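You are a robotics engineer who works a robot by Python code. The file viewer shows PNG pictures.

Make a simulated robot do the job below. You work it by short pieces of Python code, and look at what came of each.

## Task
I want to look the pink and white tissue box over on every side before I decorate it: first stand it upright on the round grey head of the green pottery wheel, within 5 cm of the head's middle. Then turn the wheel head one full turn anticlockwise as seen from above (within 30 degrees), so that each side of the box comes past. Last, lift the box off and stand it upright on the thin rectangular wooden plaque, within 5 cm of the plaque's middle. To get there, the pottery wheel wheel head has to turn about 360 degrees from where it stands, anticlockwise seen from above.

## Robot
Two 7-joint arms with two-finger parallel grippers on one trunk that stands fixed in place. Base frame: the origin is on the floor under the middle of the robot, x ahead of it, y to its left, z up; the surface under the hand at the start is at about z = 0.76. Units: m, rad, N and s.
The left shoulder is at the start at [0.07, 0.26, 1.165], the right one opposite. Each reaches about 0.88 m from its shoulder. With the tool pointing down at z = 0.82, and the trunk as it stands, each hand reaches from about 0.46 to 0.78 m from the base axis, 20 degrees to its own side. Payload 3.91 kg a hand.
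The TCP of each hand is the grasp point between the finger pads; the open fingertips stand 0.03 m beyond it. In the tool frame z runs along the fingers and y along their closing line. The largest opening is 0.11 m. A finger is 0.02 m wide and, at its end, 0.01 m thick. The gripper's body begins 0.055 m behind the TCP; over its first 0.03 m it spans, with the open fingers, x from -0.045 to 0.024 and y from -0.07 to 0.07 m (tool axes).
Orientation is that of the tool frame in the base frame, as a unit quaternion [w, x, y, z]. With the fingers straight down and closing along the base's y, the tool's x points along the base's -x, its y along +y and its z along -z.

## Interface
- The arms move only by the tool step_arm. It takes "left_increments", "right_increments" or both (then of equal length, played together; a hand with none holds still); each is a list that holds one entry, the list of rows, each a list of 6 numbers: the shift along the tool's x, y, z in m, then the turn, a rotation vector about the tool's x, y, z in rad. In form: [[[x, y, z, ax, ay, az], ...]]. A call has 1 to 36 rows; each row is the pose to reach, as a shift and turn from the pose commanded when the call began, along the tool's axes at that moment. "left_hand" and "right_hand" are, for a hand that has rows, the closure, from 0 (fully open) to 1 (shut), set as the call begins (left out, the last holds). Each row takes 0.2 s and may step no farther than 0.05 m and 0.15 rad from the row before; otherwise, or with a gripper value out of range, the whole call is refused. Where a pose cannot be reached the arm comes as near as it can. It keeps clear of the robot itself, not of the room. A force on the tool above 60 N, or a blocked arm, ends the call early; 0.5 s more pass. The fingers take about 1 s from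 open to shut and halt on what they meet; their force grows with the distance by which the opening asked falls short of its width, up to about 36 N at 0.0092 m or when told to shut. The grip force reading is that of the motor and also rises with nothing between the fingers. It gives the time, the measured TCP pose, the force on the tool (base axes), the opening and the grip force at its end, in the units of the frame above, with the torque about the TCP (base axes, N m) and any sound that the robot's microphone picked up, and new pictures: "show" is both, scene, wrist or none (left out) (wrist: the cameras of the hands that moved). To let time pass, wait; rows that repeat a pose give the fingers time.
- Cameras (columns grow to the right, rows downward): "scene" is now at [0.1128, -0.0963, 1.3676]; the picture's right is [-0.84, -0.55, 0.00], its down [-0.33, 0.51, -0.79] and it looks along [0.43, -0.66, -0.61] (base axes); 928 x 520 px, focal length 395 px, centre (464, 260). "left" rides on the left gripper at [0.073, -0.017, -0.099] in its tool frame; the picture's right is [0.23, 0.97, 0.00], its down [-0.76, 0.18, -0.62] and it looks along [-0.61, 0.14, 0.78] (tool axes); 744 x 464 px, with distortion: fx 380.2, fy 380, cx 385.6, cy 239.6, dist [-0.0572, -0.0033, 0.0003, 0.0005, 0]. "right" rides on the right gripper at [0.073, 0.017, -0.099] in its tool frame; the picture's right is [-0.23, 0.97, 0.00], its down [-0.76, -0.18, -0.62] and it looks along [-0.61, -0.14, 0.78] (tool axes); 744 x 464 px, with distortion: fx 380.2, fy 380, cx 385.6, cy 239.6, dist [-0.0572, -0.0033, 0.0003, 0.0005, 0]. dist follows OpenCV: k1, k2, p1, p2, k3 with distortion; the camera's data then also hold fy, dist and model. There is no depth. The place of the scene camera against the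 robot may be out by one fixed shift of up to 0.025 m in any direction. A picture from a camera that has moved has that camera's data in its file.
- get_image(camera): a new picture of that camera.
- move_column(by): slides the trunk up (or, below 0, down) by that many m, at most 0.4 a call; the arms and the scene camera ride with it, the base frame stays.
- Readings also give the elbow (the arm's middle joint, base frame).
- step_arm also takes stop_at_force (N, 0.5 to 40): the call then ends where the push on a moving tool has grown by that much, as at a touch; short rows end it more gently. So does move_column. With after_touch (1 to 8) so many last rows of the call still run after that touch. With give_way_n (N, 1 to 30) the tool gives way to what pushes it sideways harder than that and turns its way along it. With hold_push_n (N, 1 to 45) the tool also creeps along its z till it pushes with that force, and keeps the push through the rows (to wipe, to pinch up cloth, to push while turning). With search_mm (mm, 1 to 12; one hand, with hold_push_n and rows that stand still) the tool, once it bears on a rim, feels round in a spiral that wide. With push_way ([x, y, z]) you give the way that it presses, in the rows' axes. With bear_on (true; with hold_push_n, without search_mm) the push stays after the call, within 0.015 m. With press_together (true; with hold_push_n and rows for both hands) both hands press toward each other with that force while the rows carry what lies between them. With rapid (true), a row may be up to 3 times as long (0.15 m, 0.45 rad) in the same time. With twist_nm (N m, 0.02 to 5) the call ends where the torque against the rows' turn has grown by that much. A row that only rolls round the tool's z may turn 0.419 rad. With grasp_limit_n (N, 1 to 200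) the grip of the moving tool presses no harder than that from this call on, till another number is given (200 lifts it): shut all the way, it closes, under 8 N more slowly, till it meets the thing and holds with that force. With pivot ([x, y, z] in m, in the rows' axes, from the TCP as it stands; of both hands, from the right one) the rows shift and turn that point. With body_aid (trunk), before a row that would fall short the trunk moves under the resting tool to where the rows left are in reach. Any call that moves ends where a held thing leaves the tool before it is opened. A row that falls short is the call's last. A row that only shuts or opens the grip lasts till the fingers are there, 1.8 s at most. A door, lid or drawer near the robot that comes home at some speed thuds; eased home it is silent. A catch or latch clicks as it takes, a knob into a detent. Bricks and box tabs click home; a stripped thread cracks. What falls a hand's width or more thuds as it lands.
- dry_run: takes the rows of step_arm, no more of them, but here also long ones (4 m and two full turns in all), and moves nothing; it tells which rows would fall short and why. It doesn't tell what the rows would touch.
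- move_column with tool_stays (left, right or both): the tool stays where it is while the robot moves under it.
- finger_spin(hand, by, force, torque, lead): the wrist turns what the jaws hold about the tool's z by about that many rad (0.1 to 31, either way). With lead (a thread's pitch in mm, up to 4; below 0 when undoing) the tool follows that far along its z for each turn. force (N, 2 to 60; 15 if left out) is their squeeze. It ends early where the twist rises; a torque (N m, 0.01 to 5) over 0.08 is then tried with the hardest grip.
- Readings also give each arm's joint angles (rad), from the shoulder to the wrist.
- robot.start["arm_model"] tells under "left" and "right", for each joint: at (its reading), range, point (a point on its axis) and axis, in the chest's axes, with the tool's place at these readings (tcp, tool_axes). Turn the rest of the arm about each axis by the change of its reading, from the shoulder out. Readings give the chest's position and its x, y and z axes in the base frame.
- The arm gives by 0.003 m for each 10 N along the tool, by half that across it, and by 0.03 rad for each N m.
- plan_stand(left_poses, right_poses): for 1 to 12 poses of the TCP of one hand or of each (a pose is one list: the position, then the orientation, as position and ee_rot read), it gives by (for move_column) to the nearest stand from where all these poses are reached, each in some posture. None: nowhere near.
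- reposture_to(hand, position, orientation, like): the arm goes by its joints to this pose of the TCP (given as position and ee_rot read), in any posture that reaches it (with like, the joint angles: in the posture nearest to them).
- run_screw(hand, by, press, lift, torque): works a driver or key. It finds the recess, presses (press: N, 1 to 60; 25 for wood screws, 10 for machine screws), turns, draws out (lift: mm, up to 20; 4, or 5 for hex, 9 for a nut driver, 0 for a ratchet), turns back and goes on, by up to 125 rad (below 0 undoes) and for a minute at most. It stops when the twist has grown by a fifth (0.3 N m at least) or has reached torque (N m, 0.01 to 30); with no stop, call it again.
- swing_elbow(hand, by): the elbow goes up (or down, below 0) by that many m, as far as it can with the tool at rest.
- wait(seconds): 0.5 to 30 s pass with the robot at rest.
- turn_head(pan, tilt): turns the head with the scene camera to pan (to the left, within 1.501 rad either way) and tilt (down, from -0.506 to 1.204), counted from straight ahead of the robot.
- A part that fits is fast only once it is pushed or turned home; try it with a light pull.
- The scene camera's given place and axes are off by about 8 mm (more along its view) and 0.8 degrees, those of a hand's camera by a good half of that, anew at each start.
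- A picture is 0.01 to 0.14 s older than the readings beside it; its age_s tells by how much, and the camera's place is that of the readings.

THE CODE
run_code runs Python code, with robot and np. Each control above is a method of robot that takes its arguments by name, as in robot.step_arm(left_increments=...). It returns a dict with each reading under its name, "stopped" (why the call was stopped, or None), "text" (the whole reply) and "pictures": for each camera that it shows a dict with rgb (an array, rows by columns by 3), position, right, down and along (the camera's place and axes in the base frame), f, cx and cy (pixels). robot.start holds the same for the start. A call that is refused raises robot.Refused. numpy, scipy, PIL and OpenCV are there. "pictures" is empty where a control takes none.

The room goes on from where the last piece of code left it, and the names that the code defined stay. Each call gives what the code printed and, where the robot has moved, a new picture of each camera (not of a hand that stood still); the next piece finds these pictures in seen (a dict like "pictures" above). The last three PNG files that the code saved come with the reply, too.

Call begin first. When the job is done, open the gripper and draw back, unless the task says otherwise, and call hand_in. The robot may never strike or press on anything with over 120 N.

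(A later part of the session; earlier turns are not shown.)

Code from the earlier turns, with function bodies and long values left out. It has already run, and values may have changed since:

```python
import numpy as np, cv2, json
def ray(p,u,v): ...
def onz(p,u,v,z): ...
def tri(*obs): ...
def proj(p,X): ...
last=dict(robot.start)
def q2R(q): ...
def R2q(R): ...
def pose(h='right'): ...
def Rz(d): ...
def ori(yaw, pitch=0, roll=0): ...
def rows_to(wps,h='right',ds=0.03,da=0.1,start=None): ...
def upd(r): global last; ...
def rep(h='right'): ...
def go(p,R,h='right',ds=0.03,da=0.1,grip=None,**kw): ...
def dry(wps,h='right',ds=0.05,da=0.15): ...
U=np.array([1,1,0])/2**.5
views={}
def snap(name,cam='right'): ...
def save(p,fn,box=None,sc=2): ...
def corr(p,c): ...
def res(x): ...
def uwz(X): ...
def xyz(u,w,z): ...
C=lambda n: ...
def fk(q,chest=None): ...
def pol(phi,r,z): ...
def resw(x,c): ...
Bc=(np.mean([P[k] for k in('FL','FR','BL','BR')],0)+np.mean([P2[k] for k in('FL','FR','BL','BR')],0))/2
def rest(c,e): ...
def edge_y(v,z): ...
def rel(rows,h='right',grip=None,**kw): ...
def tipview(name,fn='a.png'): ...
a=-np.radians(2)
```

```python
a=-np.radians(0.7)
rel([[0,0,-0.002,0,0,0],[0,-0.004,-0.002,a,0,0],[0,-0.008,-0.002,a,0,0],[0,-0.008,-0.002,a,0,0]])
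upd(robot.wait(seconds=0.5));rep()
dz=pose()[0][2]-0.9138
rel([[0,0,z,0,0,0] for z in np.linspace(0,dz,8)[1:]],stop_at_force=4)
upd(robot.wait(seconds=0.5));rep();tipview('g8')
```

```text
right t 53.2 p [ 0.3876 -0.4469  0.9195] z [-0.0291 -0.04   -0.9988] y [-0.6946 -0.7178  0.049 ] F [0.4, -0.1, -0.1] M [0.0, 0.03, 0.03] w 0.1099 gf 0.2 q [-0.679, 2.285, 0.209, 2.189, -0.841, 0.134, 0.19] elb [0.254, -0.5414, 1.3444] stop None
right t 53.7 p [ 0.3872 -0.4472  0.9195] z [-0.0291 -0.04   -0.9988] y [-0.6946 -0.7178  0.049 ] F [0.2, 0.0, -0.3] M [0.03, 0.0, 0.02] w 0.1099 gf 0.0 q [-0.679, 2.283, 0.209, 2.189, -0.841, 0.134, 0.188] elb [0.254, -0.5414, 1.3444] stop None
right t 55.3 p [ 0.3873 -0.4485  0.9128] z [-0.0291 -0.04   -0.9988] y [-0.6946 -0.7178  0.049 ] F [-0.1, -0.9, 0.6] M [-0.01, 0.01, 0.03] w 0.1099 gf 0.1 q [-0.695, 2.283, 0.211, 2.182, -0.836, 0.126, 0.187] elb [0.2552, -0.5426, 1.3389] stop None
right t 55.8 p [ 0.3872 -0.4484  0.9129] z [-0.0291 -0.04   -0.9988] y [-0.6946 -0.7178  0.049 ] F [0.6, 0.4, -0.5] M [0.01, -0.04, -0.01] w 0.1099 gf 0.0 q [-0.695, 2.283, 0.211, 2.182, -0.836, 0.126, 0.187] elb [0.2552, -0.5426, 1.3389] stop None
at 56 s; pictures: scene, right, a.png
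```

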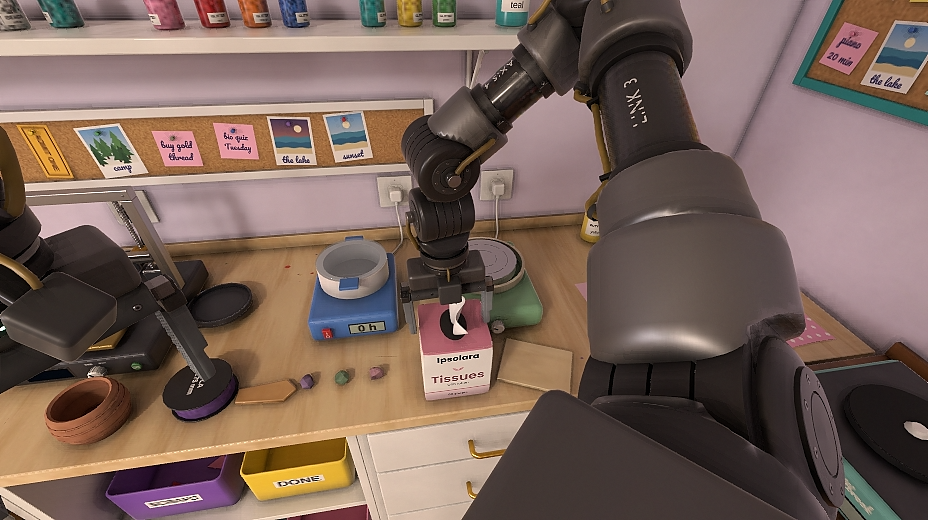

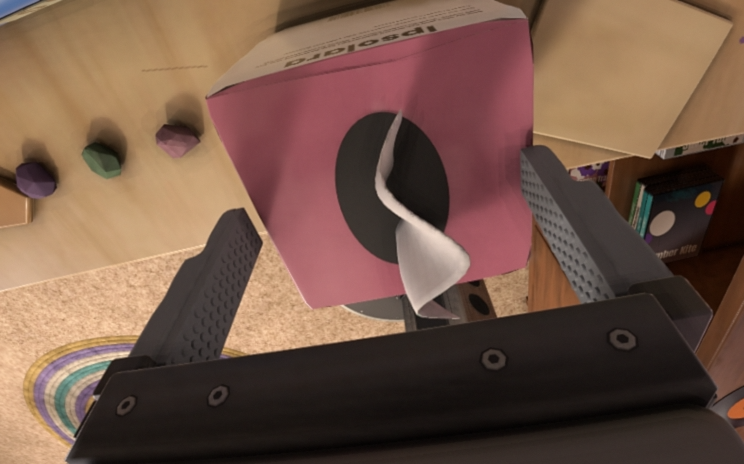

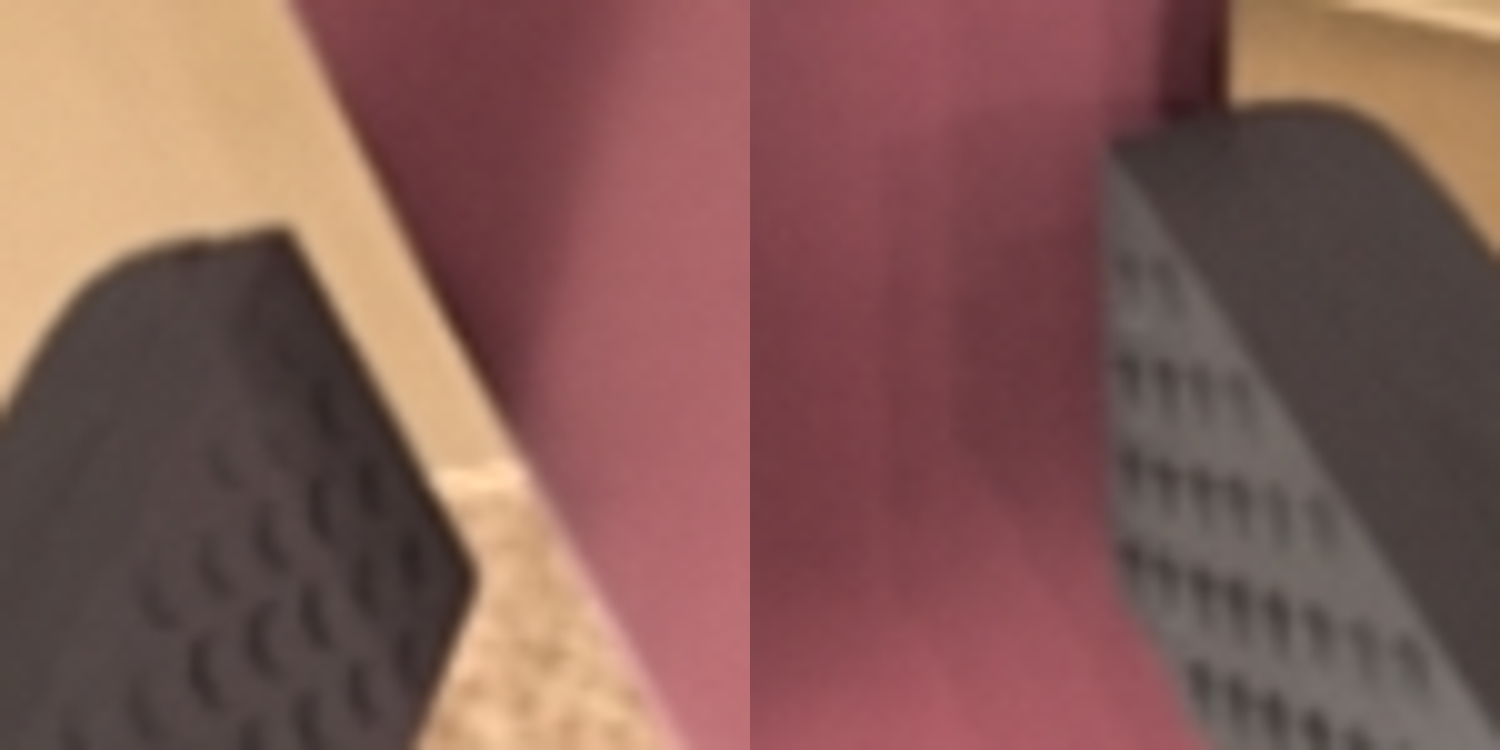

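```python
rel([[0,y,-0.0005,0,0,0] for y in (0.001,0.002,0.003,0.004,0.005,0.006,0.007,0.007)])
upd(robot.wait(seconds=0.5));rep();tipview('g9');print(uwz(pose()[0]))
```

```text
right t 57.6 p [ 0.3821 -0.4527  0.9142] z [-0.0284 -0.0381 -0.9989] y [-0.6946 -0.7178  0.0471] F [-0.2, 0.9, 1.0] M [0.08, -0.07, 0.0] w 0.1099 gf 0.0 q [-0.677, 2.265, 0.194, 2.192, -0.843, 0.12, 0.175] elb [0.2452, -0.547, 1.3362] stop None
right t 58.1 p [ 0.382  -0.4528  0.9142] z [-0.0284 -0.0381 -0.9989] y [-0.6946 -0.7178  0.0471] F [0.5, -0.4, 0.2] M [0.01, -0.02, -0.01] w 0.1099 gf 0.0 q [-0.677, 2.265, 0.194, 2.192, -0.843, 0.12, 0.175] elb [0.2452, -0.547, 1.3362] stop None
[-0.0501  0.5903  0.9142]
at 58 s; pictures: scene, right, a.png
```

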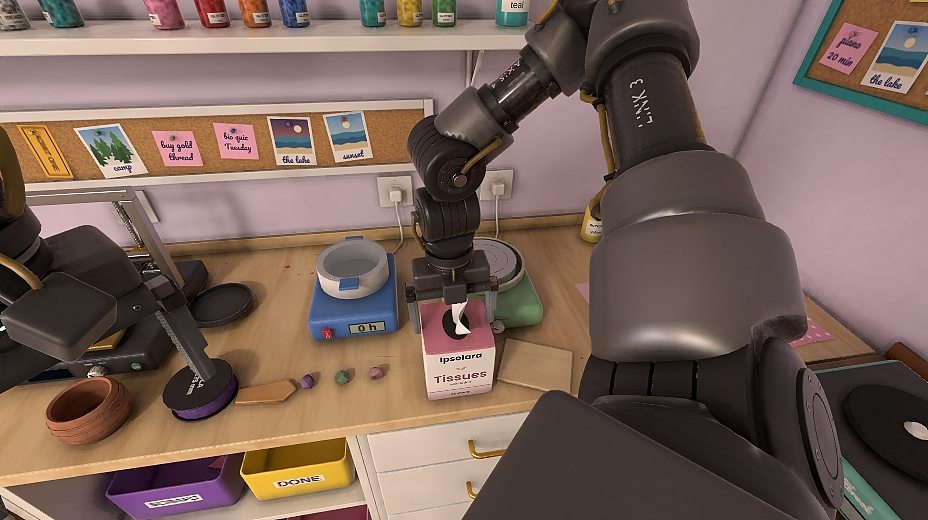

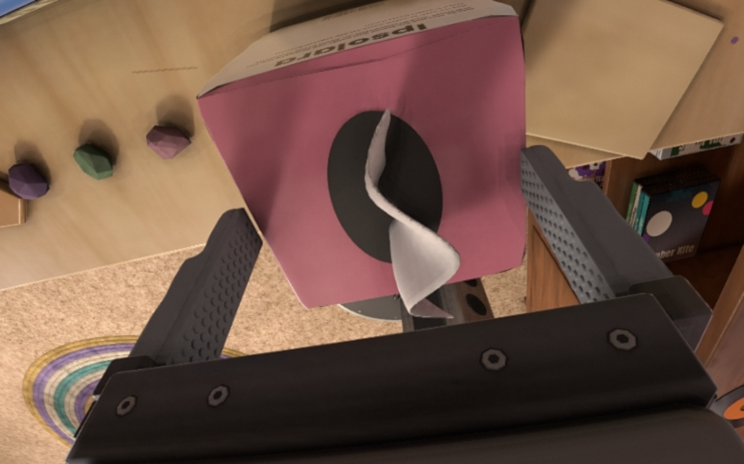

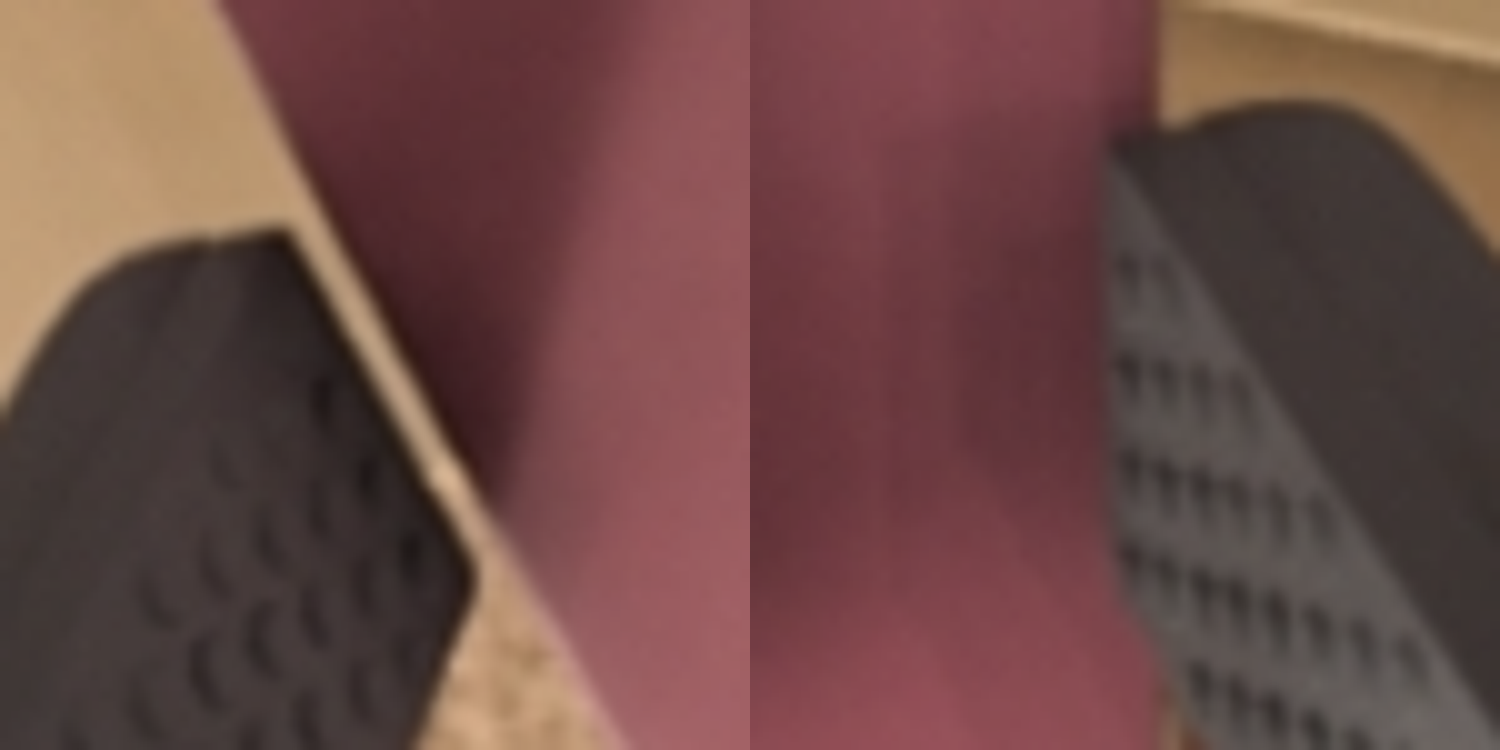

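```python
rel([[0,-0.003,-0.001,0,0,0],[0,-0.003,-0.01,0,0,0],[0,-0.003,-0.03,0,0,0]])
Bc=Bc-0.0035*U
go([Bc[0],Bc[1],0.98],ori(135.6,0))
go([Bc[0],Bc[1],0.98],ori(45.6,0))
go([Bc[0],Bc[1],0.926],ori(45.6,0),ds=0.01,stop_at_force=4);upd(robot.wait(seconds=0.5))
save(snap('h1'),'a.png')
for z in(0.883,0.885):
    a,b=edge_y('h1',z);print(z,a.round(1),b.round(1),(b-a)[3:6].mean())
for nm,p in dict(box=xyz(0.03,0.59,0.83),wheel=xyz(-0.06,0.80,0.90)).items():
    for yaw,pit in((-45,60),(-70,85),(-90,60),(-45,0)):
        try: print(nm,yaw,pit,robot.plan_stand(left_poses=[list(map(float,p))+list(map(float,R2q(ori(yaw,pit))))])['text'])
        except Exception as e: print(e)
```

```text
right t 59.2 p [ 0.3833 -0.4514  0.9456] z [-0.0291 -0.04   -0.9988] y [-0.6946 -0.7178  0.049 ] F [0.0, 0.8, -0.4] M [-0.04, -0.01, 0.02] w 0.1099 gf 0.1 q [-0.586, 2.283, 0.192, 2.201, -0.88, 0.195, 0.18] elb [0.2344, -0.5442, 1.3586] stop None
right t 60.0 p [ 0.3797 -0.4553  0.98  ] z [-0.0055  0.0023 -1.    ] y [-0.703  -0.7112  0.0023] F [-0.1, 0.8, 0.3] M [0.01, 0.01, -0.04] w 0.1099 gf 0.1 q [-0.442, 2.251, 0.161, 2.21, -0.916, 0.283, 0.152] elb [0.2025, -0.5545, 1.3715] stop None
right t 63.5 p [ 0.38   -0.4533  0.9792] z [-0.0015  0.0037 -1.    ] y [-0.7137  0.7004  0.0037] F [-0.1, 0.0, 0.3] M [0.01, 0.02, 0.04] w 0.1099 gf 0.0 q [-0.45, 2.222, 0.201, 2.213, -0.956, 0.274, 1.721] elb [0.201, -0.5562, 1.3616] stop None
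right t 66.0 p [ 0.3786 -0.4549  0.9258] z [ 0.0034 -0.0029 -1.    ] y [-0.715   0.6991 -0.0045] F [-0.3, 0.0, 0.2] M [0.01, -0.03, 0.02] w 0.1099 gf 0.0 q [-0.606, 2.192, 0.202, 2.206, -0.89, 0.131, 1.714] elb [0.222, -0.5623, 1.3336] stop None
0.883 [-58.3 -45.  -45.8 -45.  -58.1 -58.1 -57.9 -57.8 -57.8] [54.4 54.7 54.7 45.  52.3 55.5 55.5 55.5 55.5] 104.66666666666667
0.885 [-57.1 -45.  -45.  -45.  -57.1 -57.  -56.8 -56.7 -56.7] [53.8 54.1 54.3 45.  50.7 54.9 54.9 54.9 55. ] 103.23333333333333
box -45 60 by: None
box -70 85 by: -0.5
box -90 60 by: None
box -45 0 by: None
wheel -45 60 by: None
wheel -70 85 by: None
wheel -90 60 by: None
wheel -45 0 by: None
at 67 s; pictures: scene, right, a.png
```

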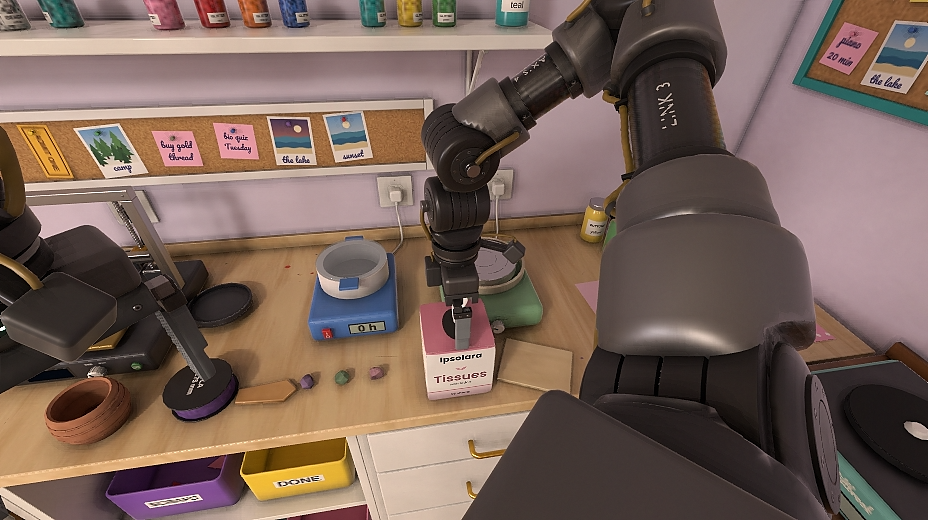

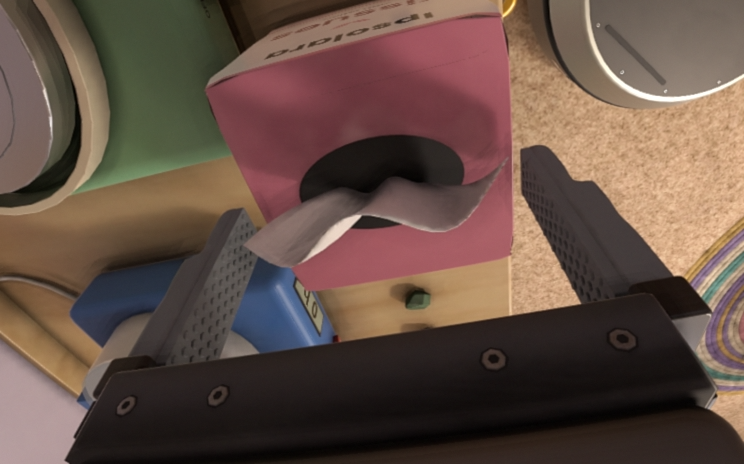

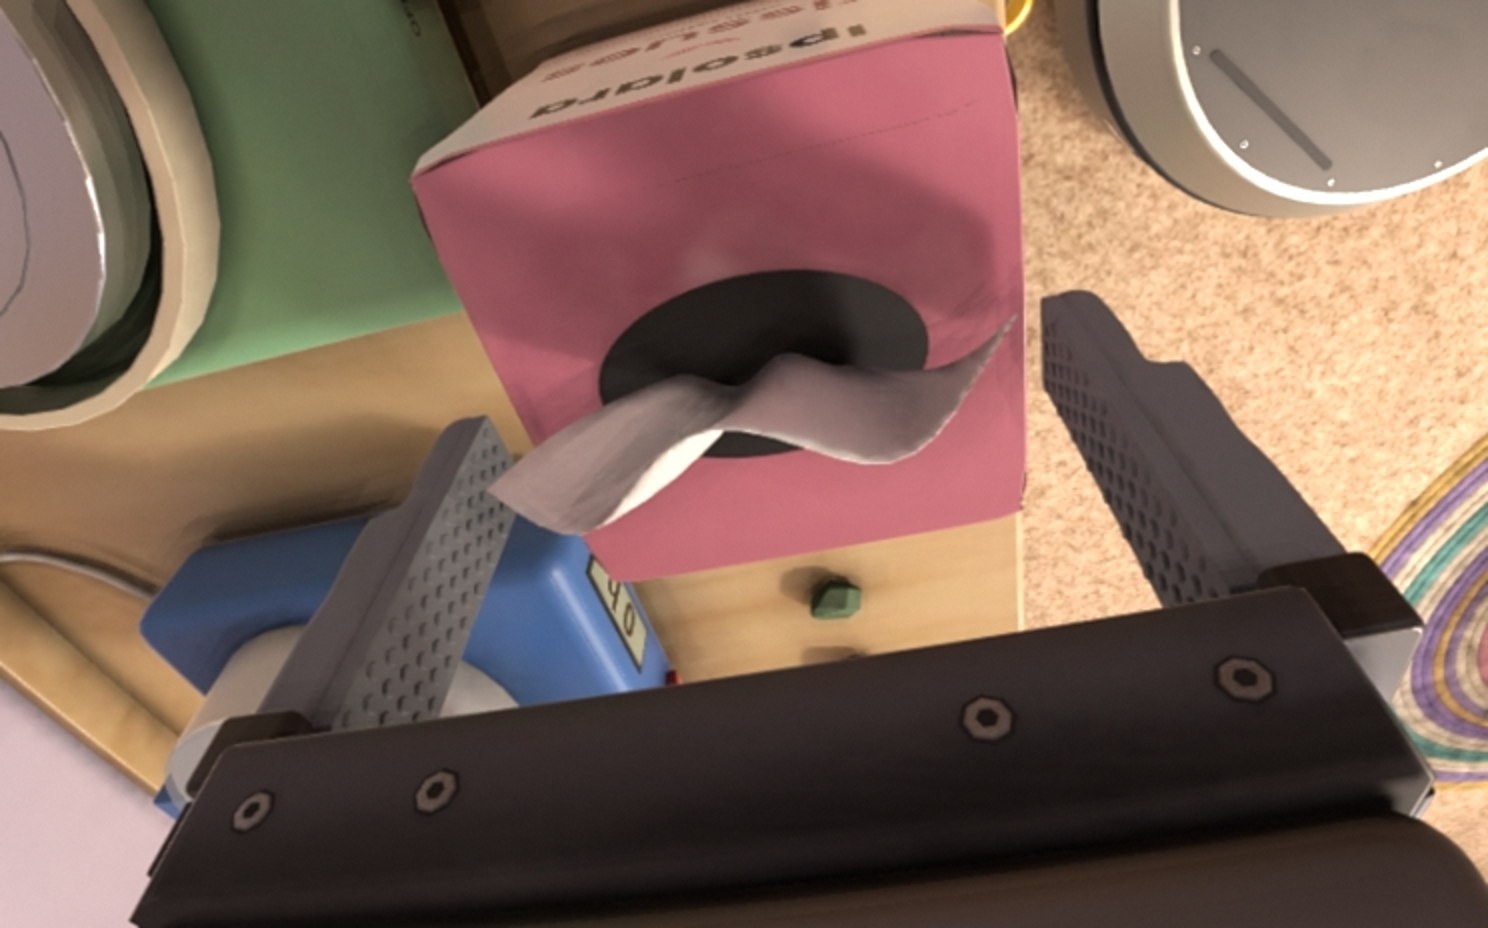

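```python
go([Bc[0],Bc[1],0.98],ori(45.6,0))
go([Bc[0],Bc[1],0.98],ori(135.6,0))
# put the -y finger (outer face 0.01 thick) into the free half of the slot, other finger outside the -u face
opn=0.085
slot_u=uwz(Bc)[0]+0.008
pc=xyz(slot_u-opn/2-0.005,uwz(Bc)[1],0.98)
go(pc,ori(135.6,0),grip=1-opn/0.11)
pc[2]=0.925
go(pc,ori(135.6,0),ds=0.005,stop_at_force=3)
save(snap('k1'),'a.png')
if not last['stopped']:
    pc[2]=0.905
    go(pc,ori(135.6,0),ds=0.002,stop_at_force=3)
    upd(robot.wait(seconds=0.5));rep();save(snap('k2'),'a.png')
```

```text
right t 67.4 p [ 0.3797 -0.4569  0.9784] z [ 0.0045 -0.0003 -1.    ] y [-0.715   0.6991 -0.0034] F [-0.5, 0.2, 0.8] M [0.02, 0.01, -0.01] w 0.1099 gf 0.0 q [-0.442, 2.22, 0.194, 2.211, -0.96, 0.269, 1.712] elb [0.1963, -0.5597, 1.3608] stop None
right t 70.9 p [ 0.3796 -0.4542  0.9806] z [-0.0075 -0.0078 -0.9999] y [-0.6952 -0.7187  0.0108] F [0.4, 1.1, 0.0] M [-0.02, -0.01, -0.01] w 0.1099 gf 0.1 q [-0.436, 2.26, 0.159, 2.215, -0.918, 0.283, 0.148] elb [0.2002, -0.548, 1.3739] stop None
right t 71.8 p [ 0.3521 -0.4821  0.9804] z [ 0.006  0.004 -1.   ] y [-0.7016 -0.7125 -0.0071] F [1.0, -0.6, 0.1] M [0.0, -0.01, -0.01] w 0.0848 gf 0.2 q [-0.284, 2.162, 0.028, 2.236, -0.977, 0.264, 0.051] elb [0.1613, -0.5742, 1.3577] stop None
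right t 74.6 p [ 0.3516 -0.4847  0.9244] z [-0.0026 -0.0011 -1.    ] y [-0.7043 -0.7099  0.0026] F [0.0, 0.3, 0.2] M [0.0, -0.01, -0.02] w 0.0848 gf 0.0 q [-0.463, 2.119, 0.051, 2.225, -0.918, 0.124, 0.051] elb [0.19, -0.5829, 1.3304] stop None
right t 76.5 p [ 0.3513 -0.4822  0.915 ] z [ 0. -0. -1.] y [-0.703  -0.7112  0.    ] F [-0.2, 0.5, 1.3] M [0.0, 0.0, -0.01] w 0.0848 gf 0.1 q [-0.499, 2.112, 0.059, 2.222, -0.902, 0.098, 0.049] elb [0.1892, -0.5826, 1.3211] stop stopped in row 7 (right hand): the force on the tool changed by as much as was asked; the commanded pose now lies on the row's line, as far along as the tool got
right t 77.0 p [ 0.3511 -0.482   0.9159] z [-0.0026 -0.0011 -1.    ] y [-0.6971 -0.7169  0.0026] F [0.1, -0.3, 0.1] M [-0.04, -0.06, -0.07] w 0.0848 gf 0.0 q [-0.499, 2.112, 0.059, 2.227, -0.902, 0.094, 0.045] elb [0.1892, -0.5826, 1.3211] stop None
at 77 s; pictures: scene, right, a.png
```

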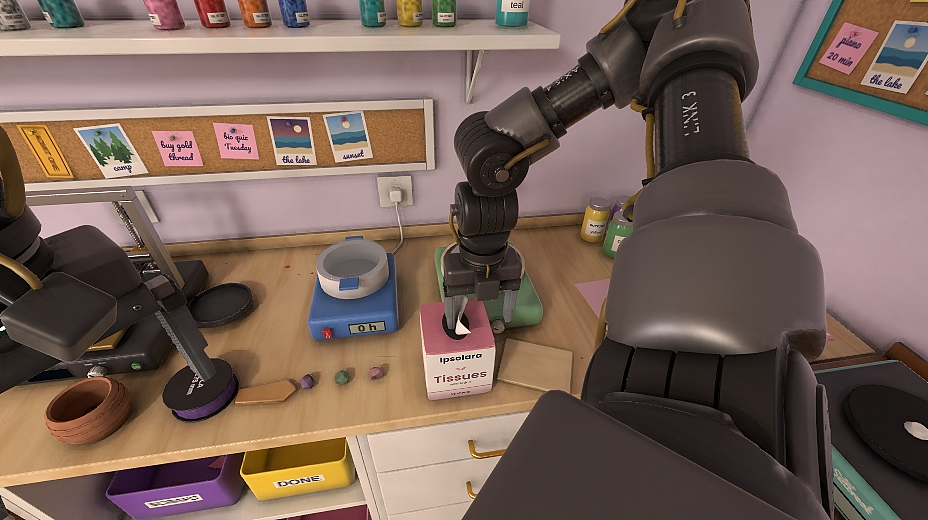

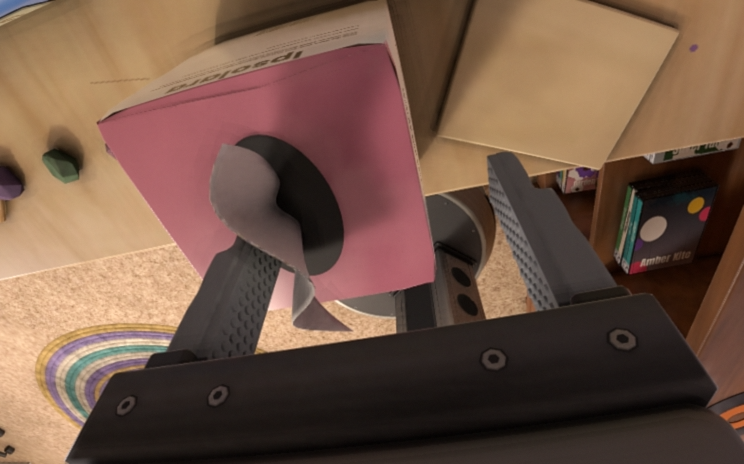

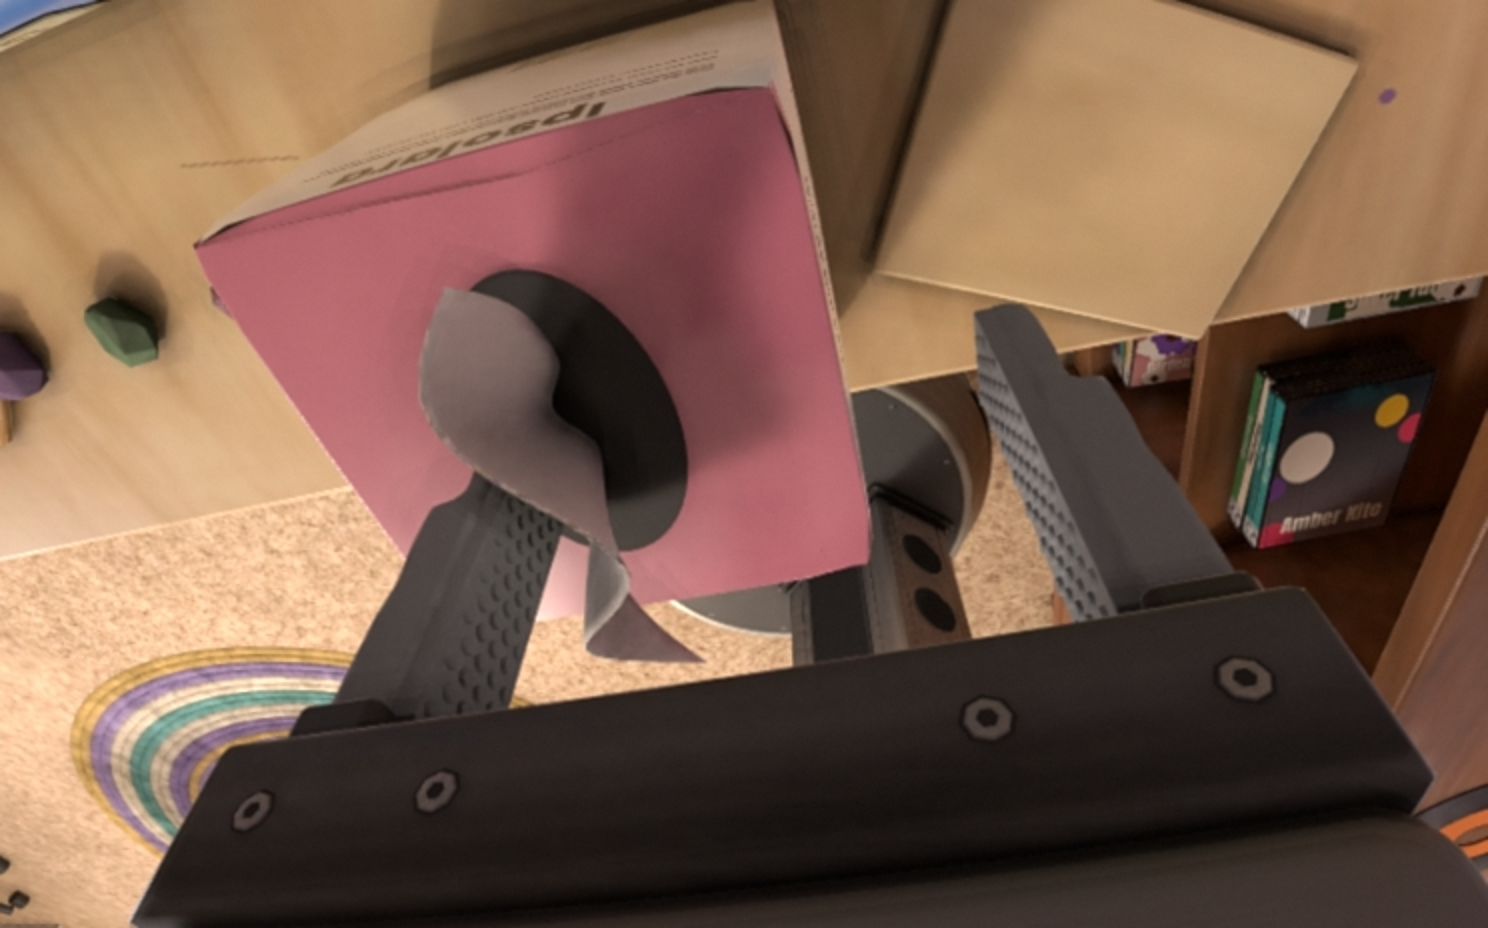

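```python
def scn(name,fn=None,box=(380,220,600,420),sc=5):
    p=dict(robot.get_image(camera='scene')['pictures']['scene']);views[name]=p
    if fn: save(p,fn,box,sc)
    return p
rel([[0,0,-0.005,0,0,0],[0,0,-0.01,0,0,0]])
scn('s1','a.png')
rel([[0,y,0,0,0,0] for y in np.arange(0.002,0.0161,0.002)],stop_at_force=2.5)
upd(robot.wait(seconds=0.5));rep();scn('s2','b.png')
```

```text
right t 77.7 p [ 0.3496 -0.4835  0.9251] z [-0.0026 -0.0011 -1.    ] y [-0.6985 -0.7156  0.0026] F [0.0, -0.3, 0.8] M [0.0, 0.01, 0.01] w 0.0848 gf 0.1 q [-0.463, 2.117, 0.052, 2.231, -0.916, 0.12, 0.045] elb [0.19, -0.5821, 1.327] stop None
right t 79.7 p [ 0.3396 -0.4948  0.9254] z [-0.0037  0.0015 -1.    ] y [-0.6985 -0.7156  0.0015] F [0.2, 0.3, 0.7] M [0.03, -0.05, 0.03] w 0.0849 gf 0.4 q [-0.393, 2.08, -0.01, 2.231, -0.942, 0.119, 0.0] elb [0.1684, -0.5902, 1.324] stop None
right t 80.2 p [ 0.3396 -0.4947  0.9252] z [-0.0037  0.0015 -1.    ] y [-0.6985 -0.7156  0.0015] F [0.6, 0.2, -0.1] M [0.03, -0.04, -0.01] w 0.0849 gf 0.1 q [-0.393, 2.082, -0.01, 2.232, -0.941, 0.119, 0.0] elb [0.1713, -0.5921, 1.3249] stop None
at 80 s; pictures: scene, right, a.png, b.png
```

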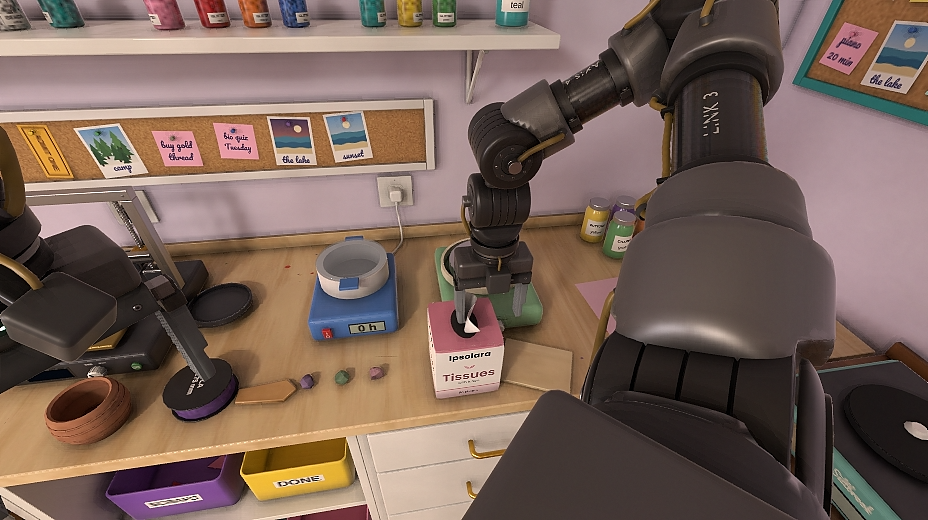

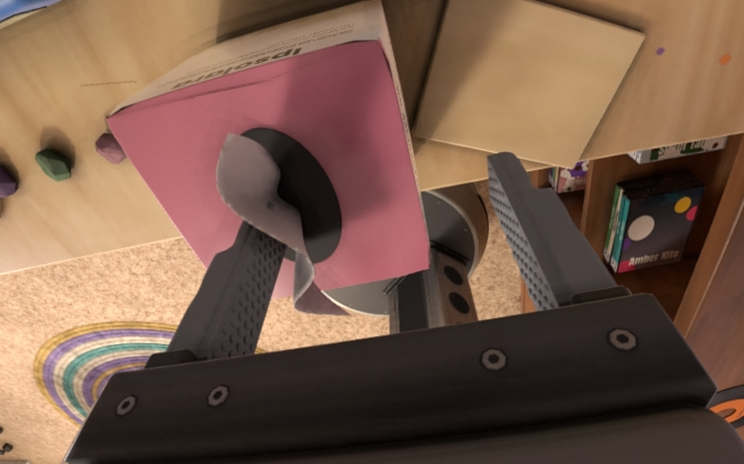

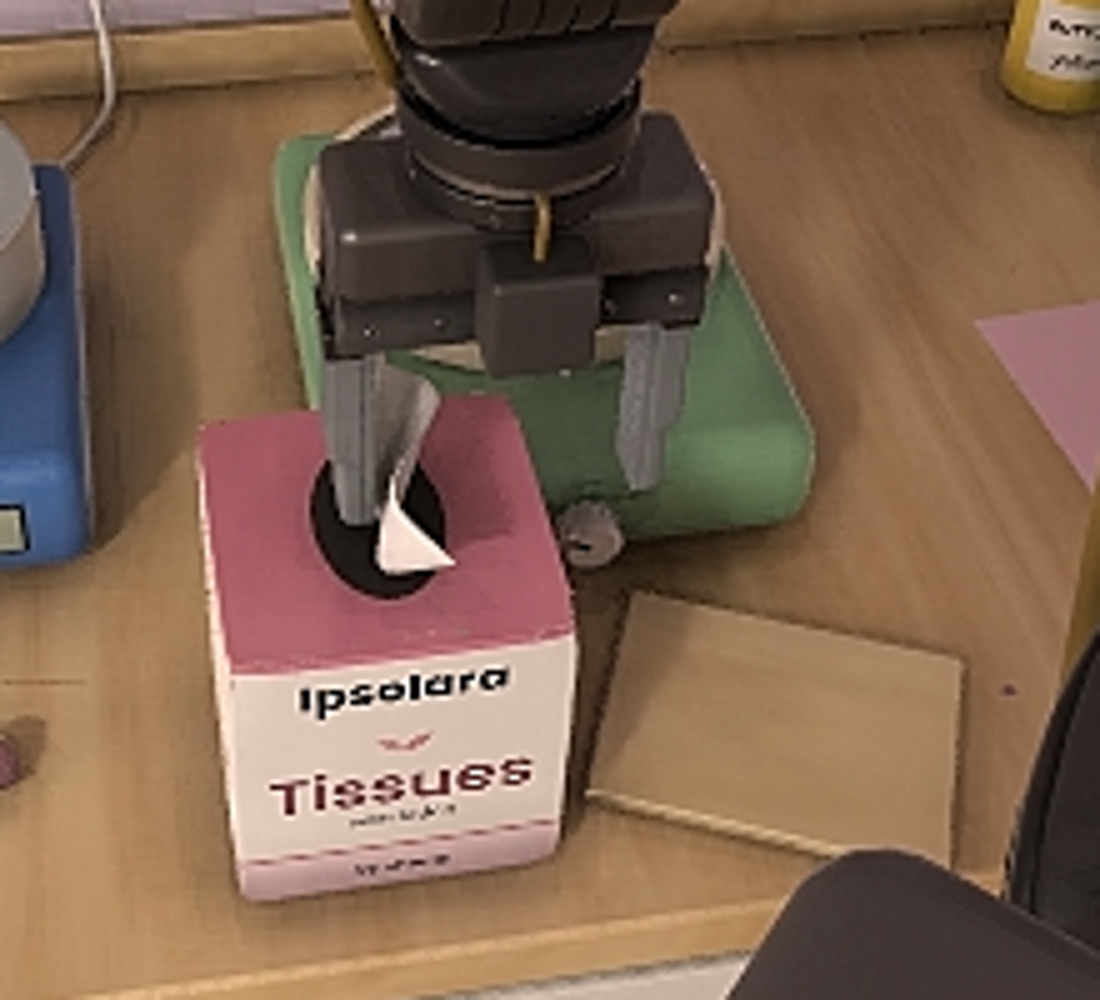

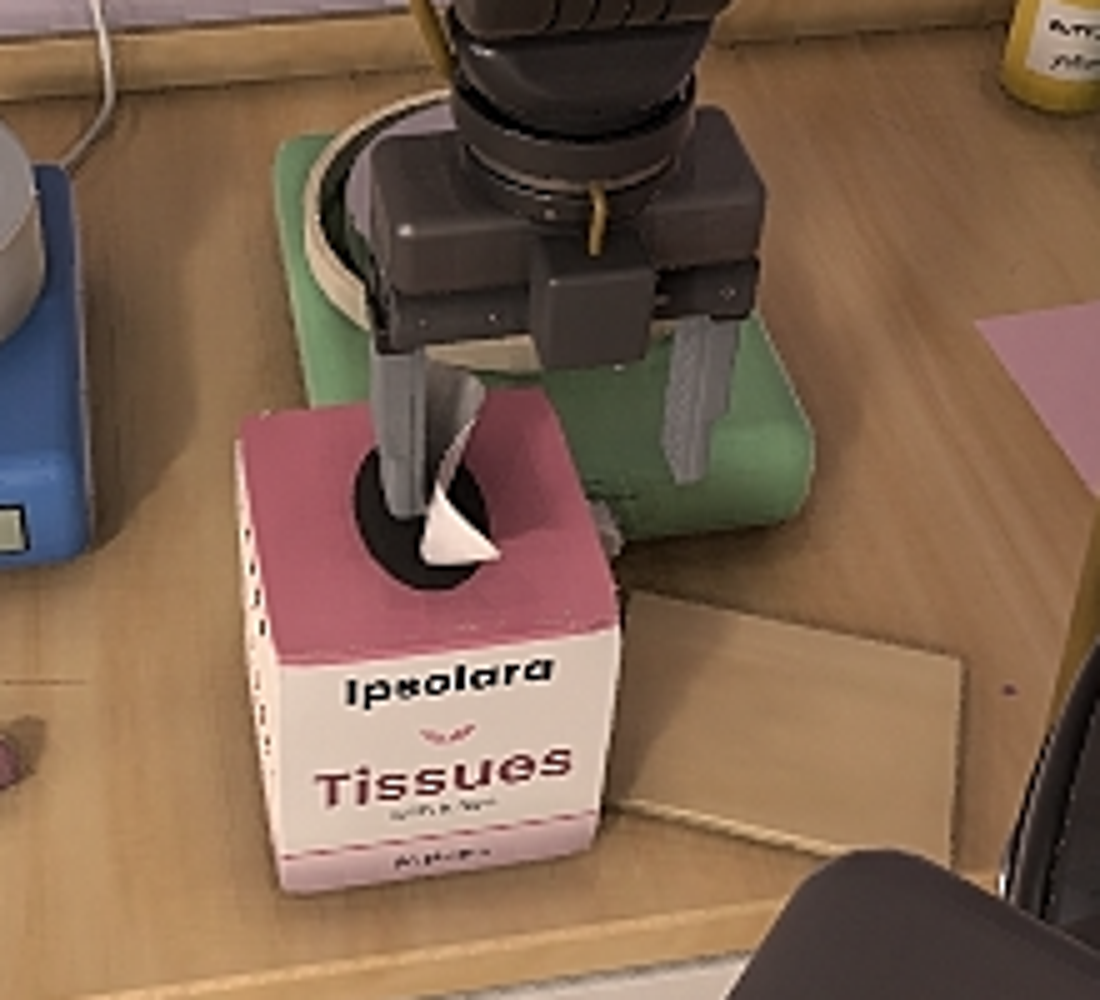

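```python
rel([[0,-0.006,0,0,0,0],[0,-0.02,0,0,0,0],[0,-0.04,0,0,0,0]],stop_at_force=4)
upd(robot.wait(seconds=0.5));rep()
save(snap('m1'),'a.png');print(uwz(pose()[0]))
a,b=edge_y('m1',0.884);print(a.round(1),b.round(1))
```

```text
right t 82.2 p [ 0.3677 -0.4649  0.9254] z [-0.0041 -0.0048 -1.    ] y [-0.6966 -0.7174  0.0063] F [0.5, 0.0, 0.2] M [-0.01, -0.01, 0.0] w 0.0848 gf 0.1 q [-0.552, 2.175, 0.133, 2.217, -0.883, 0.133, 0.106] elb [0.2119, -0.5704, 1.3363] stop None
right t 82.7 p [ 0.3676 -0.4651  0.9254] z [-0.0034 -0.003  -1.    ] y [-0.6966 -0.7174  0.0045] F [0.1, -0.4, 0.2] M [0.01, 0.0, -0.01] w 0.0848 gf 0.0 q [-0.55, 2.175, 0.133, 2.217, -0.883, 0.133, 0.105] elb [0.21, -0.5693, 1.3359] stop None
[-0.0689  0.5888  0.9254]
[-55.7 -56.3 -50.6 -48.1 -48.1 -56.8 -56.9 -56.9 -57. ] [53.3 50.5 47.9 47.2 47.  55.2 55.2 55.4 55.3]
at 83 s; pictures: scene, right, a.png
```

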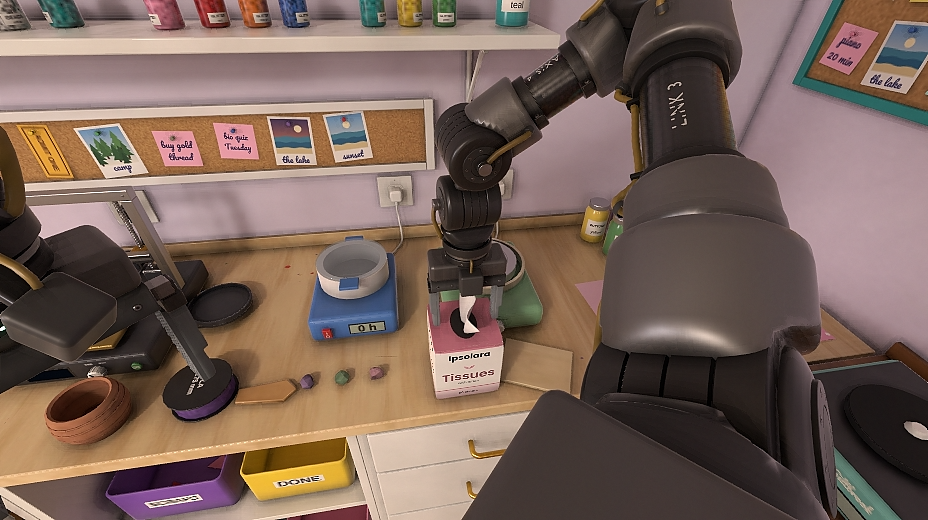

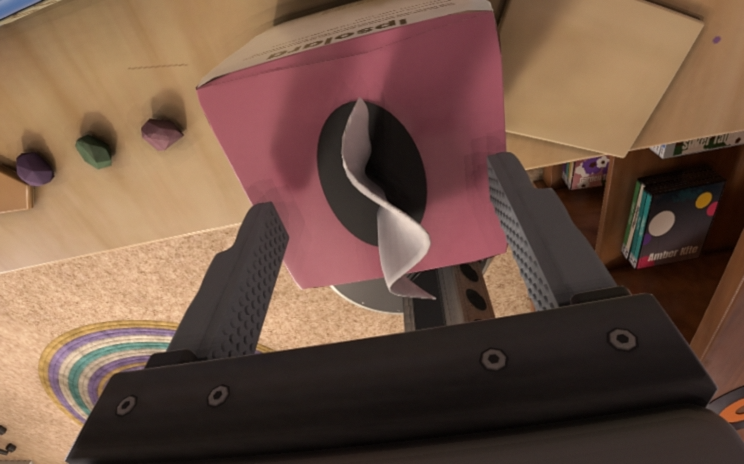

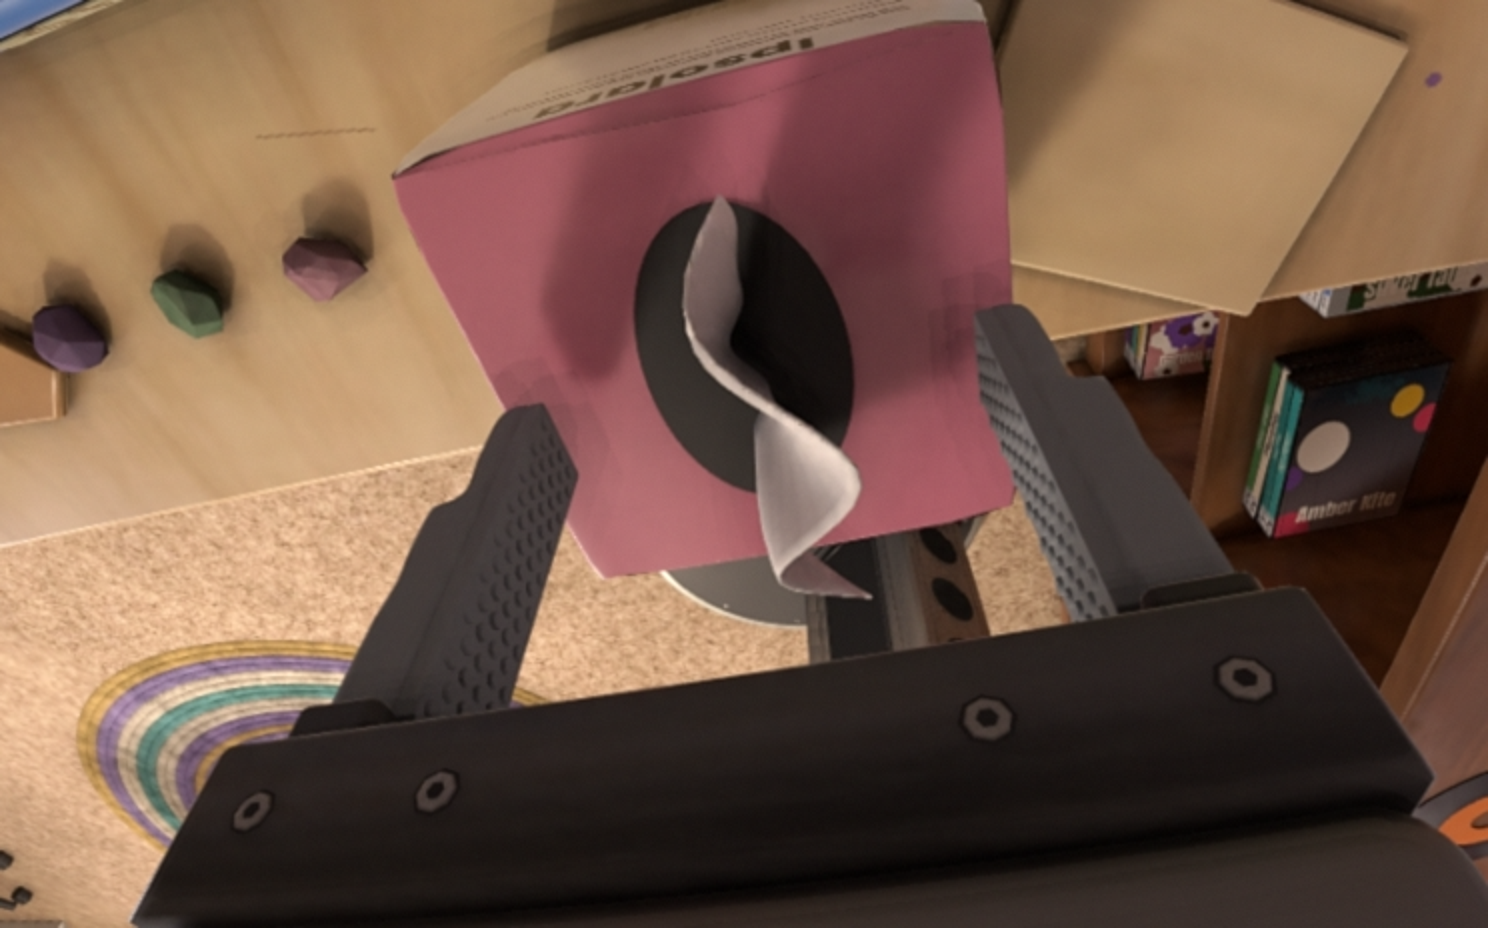

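```python
rel([[0.001,0,0.003,0,0,0],[0.001,0,0.0055,0,0,0],[0.001,0,0.0055,0,0,0]],stop_at_force=4)
upd(robot.wait(seconds=1.5));rep()
rel([[0]*6]*3,grip=1-0.03/0.11)
rel([[0]*6]*8,grip=1.0,grasp_limit_n=18)
upd(robot.wait(seconds=1));rep();save(snap('m2'),'a.png');scn('s3','b.png')
```

```text
right t 83.5 p [ 0.3675 -0.4673  0.9197] z [-0.0034 -0.003  -1.    ] y [-0.6966 -0.7174  0.0045] F [0.8, -0.7, 0.1] M [-0.03, -0.02, -0.02] w 0.0848 gf 0.1 q [-0.572, 2.171, 0.134, 2.211, -0.874, 0.117, 0.101] elb [0.2129, -0.5705, 1.3303] stop None
right t 85.0 p [ 0.3674 -0.4671  0.92  ] z [-0.0034 -0.003  -1.    ] y [-0.6966 -0.7174  0.0045] F [0.2, 1.0, -0.8] M [-0.03, 0.01, 0.01] w 0.0848 gf 0.1 q [-0.572, 2.169, 0.134, 2.211, -0.874, 0.117, 0.101] elb [0.2129, -0.5705, 1.3303] stop None
right t 86.4 p [ 0.3675 -0.4675  0.9197] z [-0.0034 -0.003  -1.    ] y [-0.6966 -0.7174  0.0045] F [-0.3, 0.0, -0.2] M [0.0, -0.01, 0.01] w 0.0303 gf 0.0 q [-0.572, 2.169, 0.134, 2.21, -0.874, 0.117, 0.099] elb [0.2129, -0.5705, 1.3303] stop None
right t 88.8 p [ 0.3677 -0.4675  0.9195] z [-0.003   0.0034 -1.    ] y [-0.6966 -0.7174 -0.0003] F [-0.9, 1.7, -0.3] M [0.03, -0.06, 0.0] w 0.0209 gf 16.8 q [-0.572, 2.168, 0.134, 2.21, -0.874, 0.117, 0.098] elb [0.2115, -0.5721, 1.3312] stop None
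right t 89.8 p [ 0.3677 -0.4675  0.9195] z [-0.0011  0.0026 -1.    ] y [-0.6966 -0.7174 -0.0011] F [1.1, -0.5, 0.1] M [0.06, -0.04, 0.03] w 0.0209 gf 16.3 q [-0.572, 2.168, 0.134, 2.21, -0.874, 0.117, 0.098] elb [0.2115, -0.5721, 1.3312] stop None
at 90 s; pictures: scene, right, a.png, b.png
```

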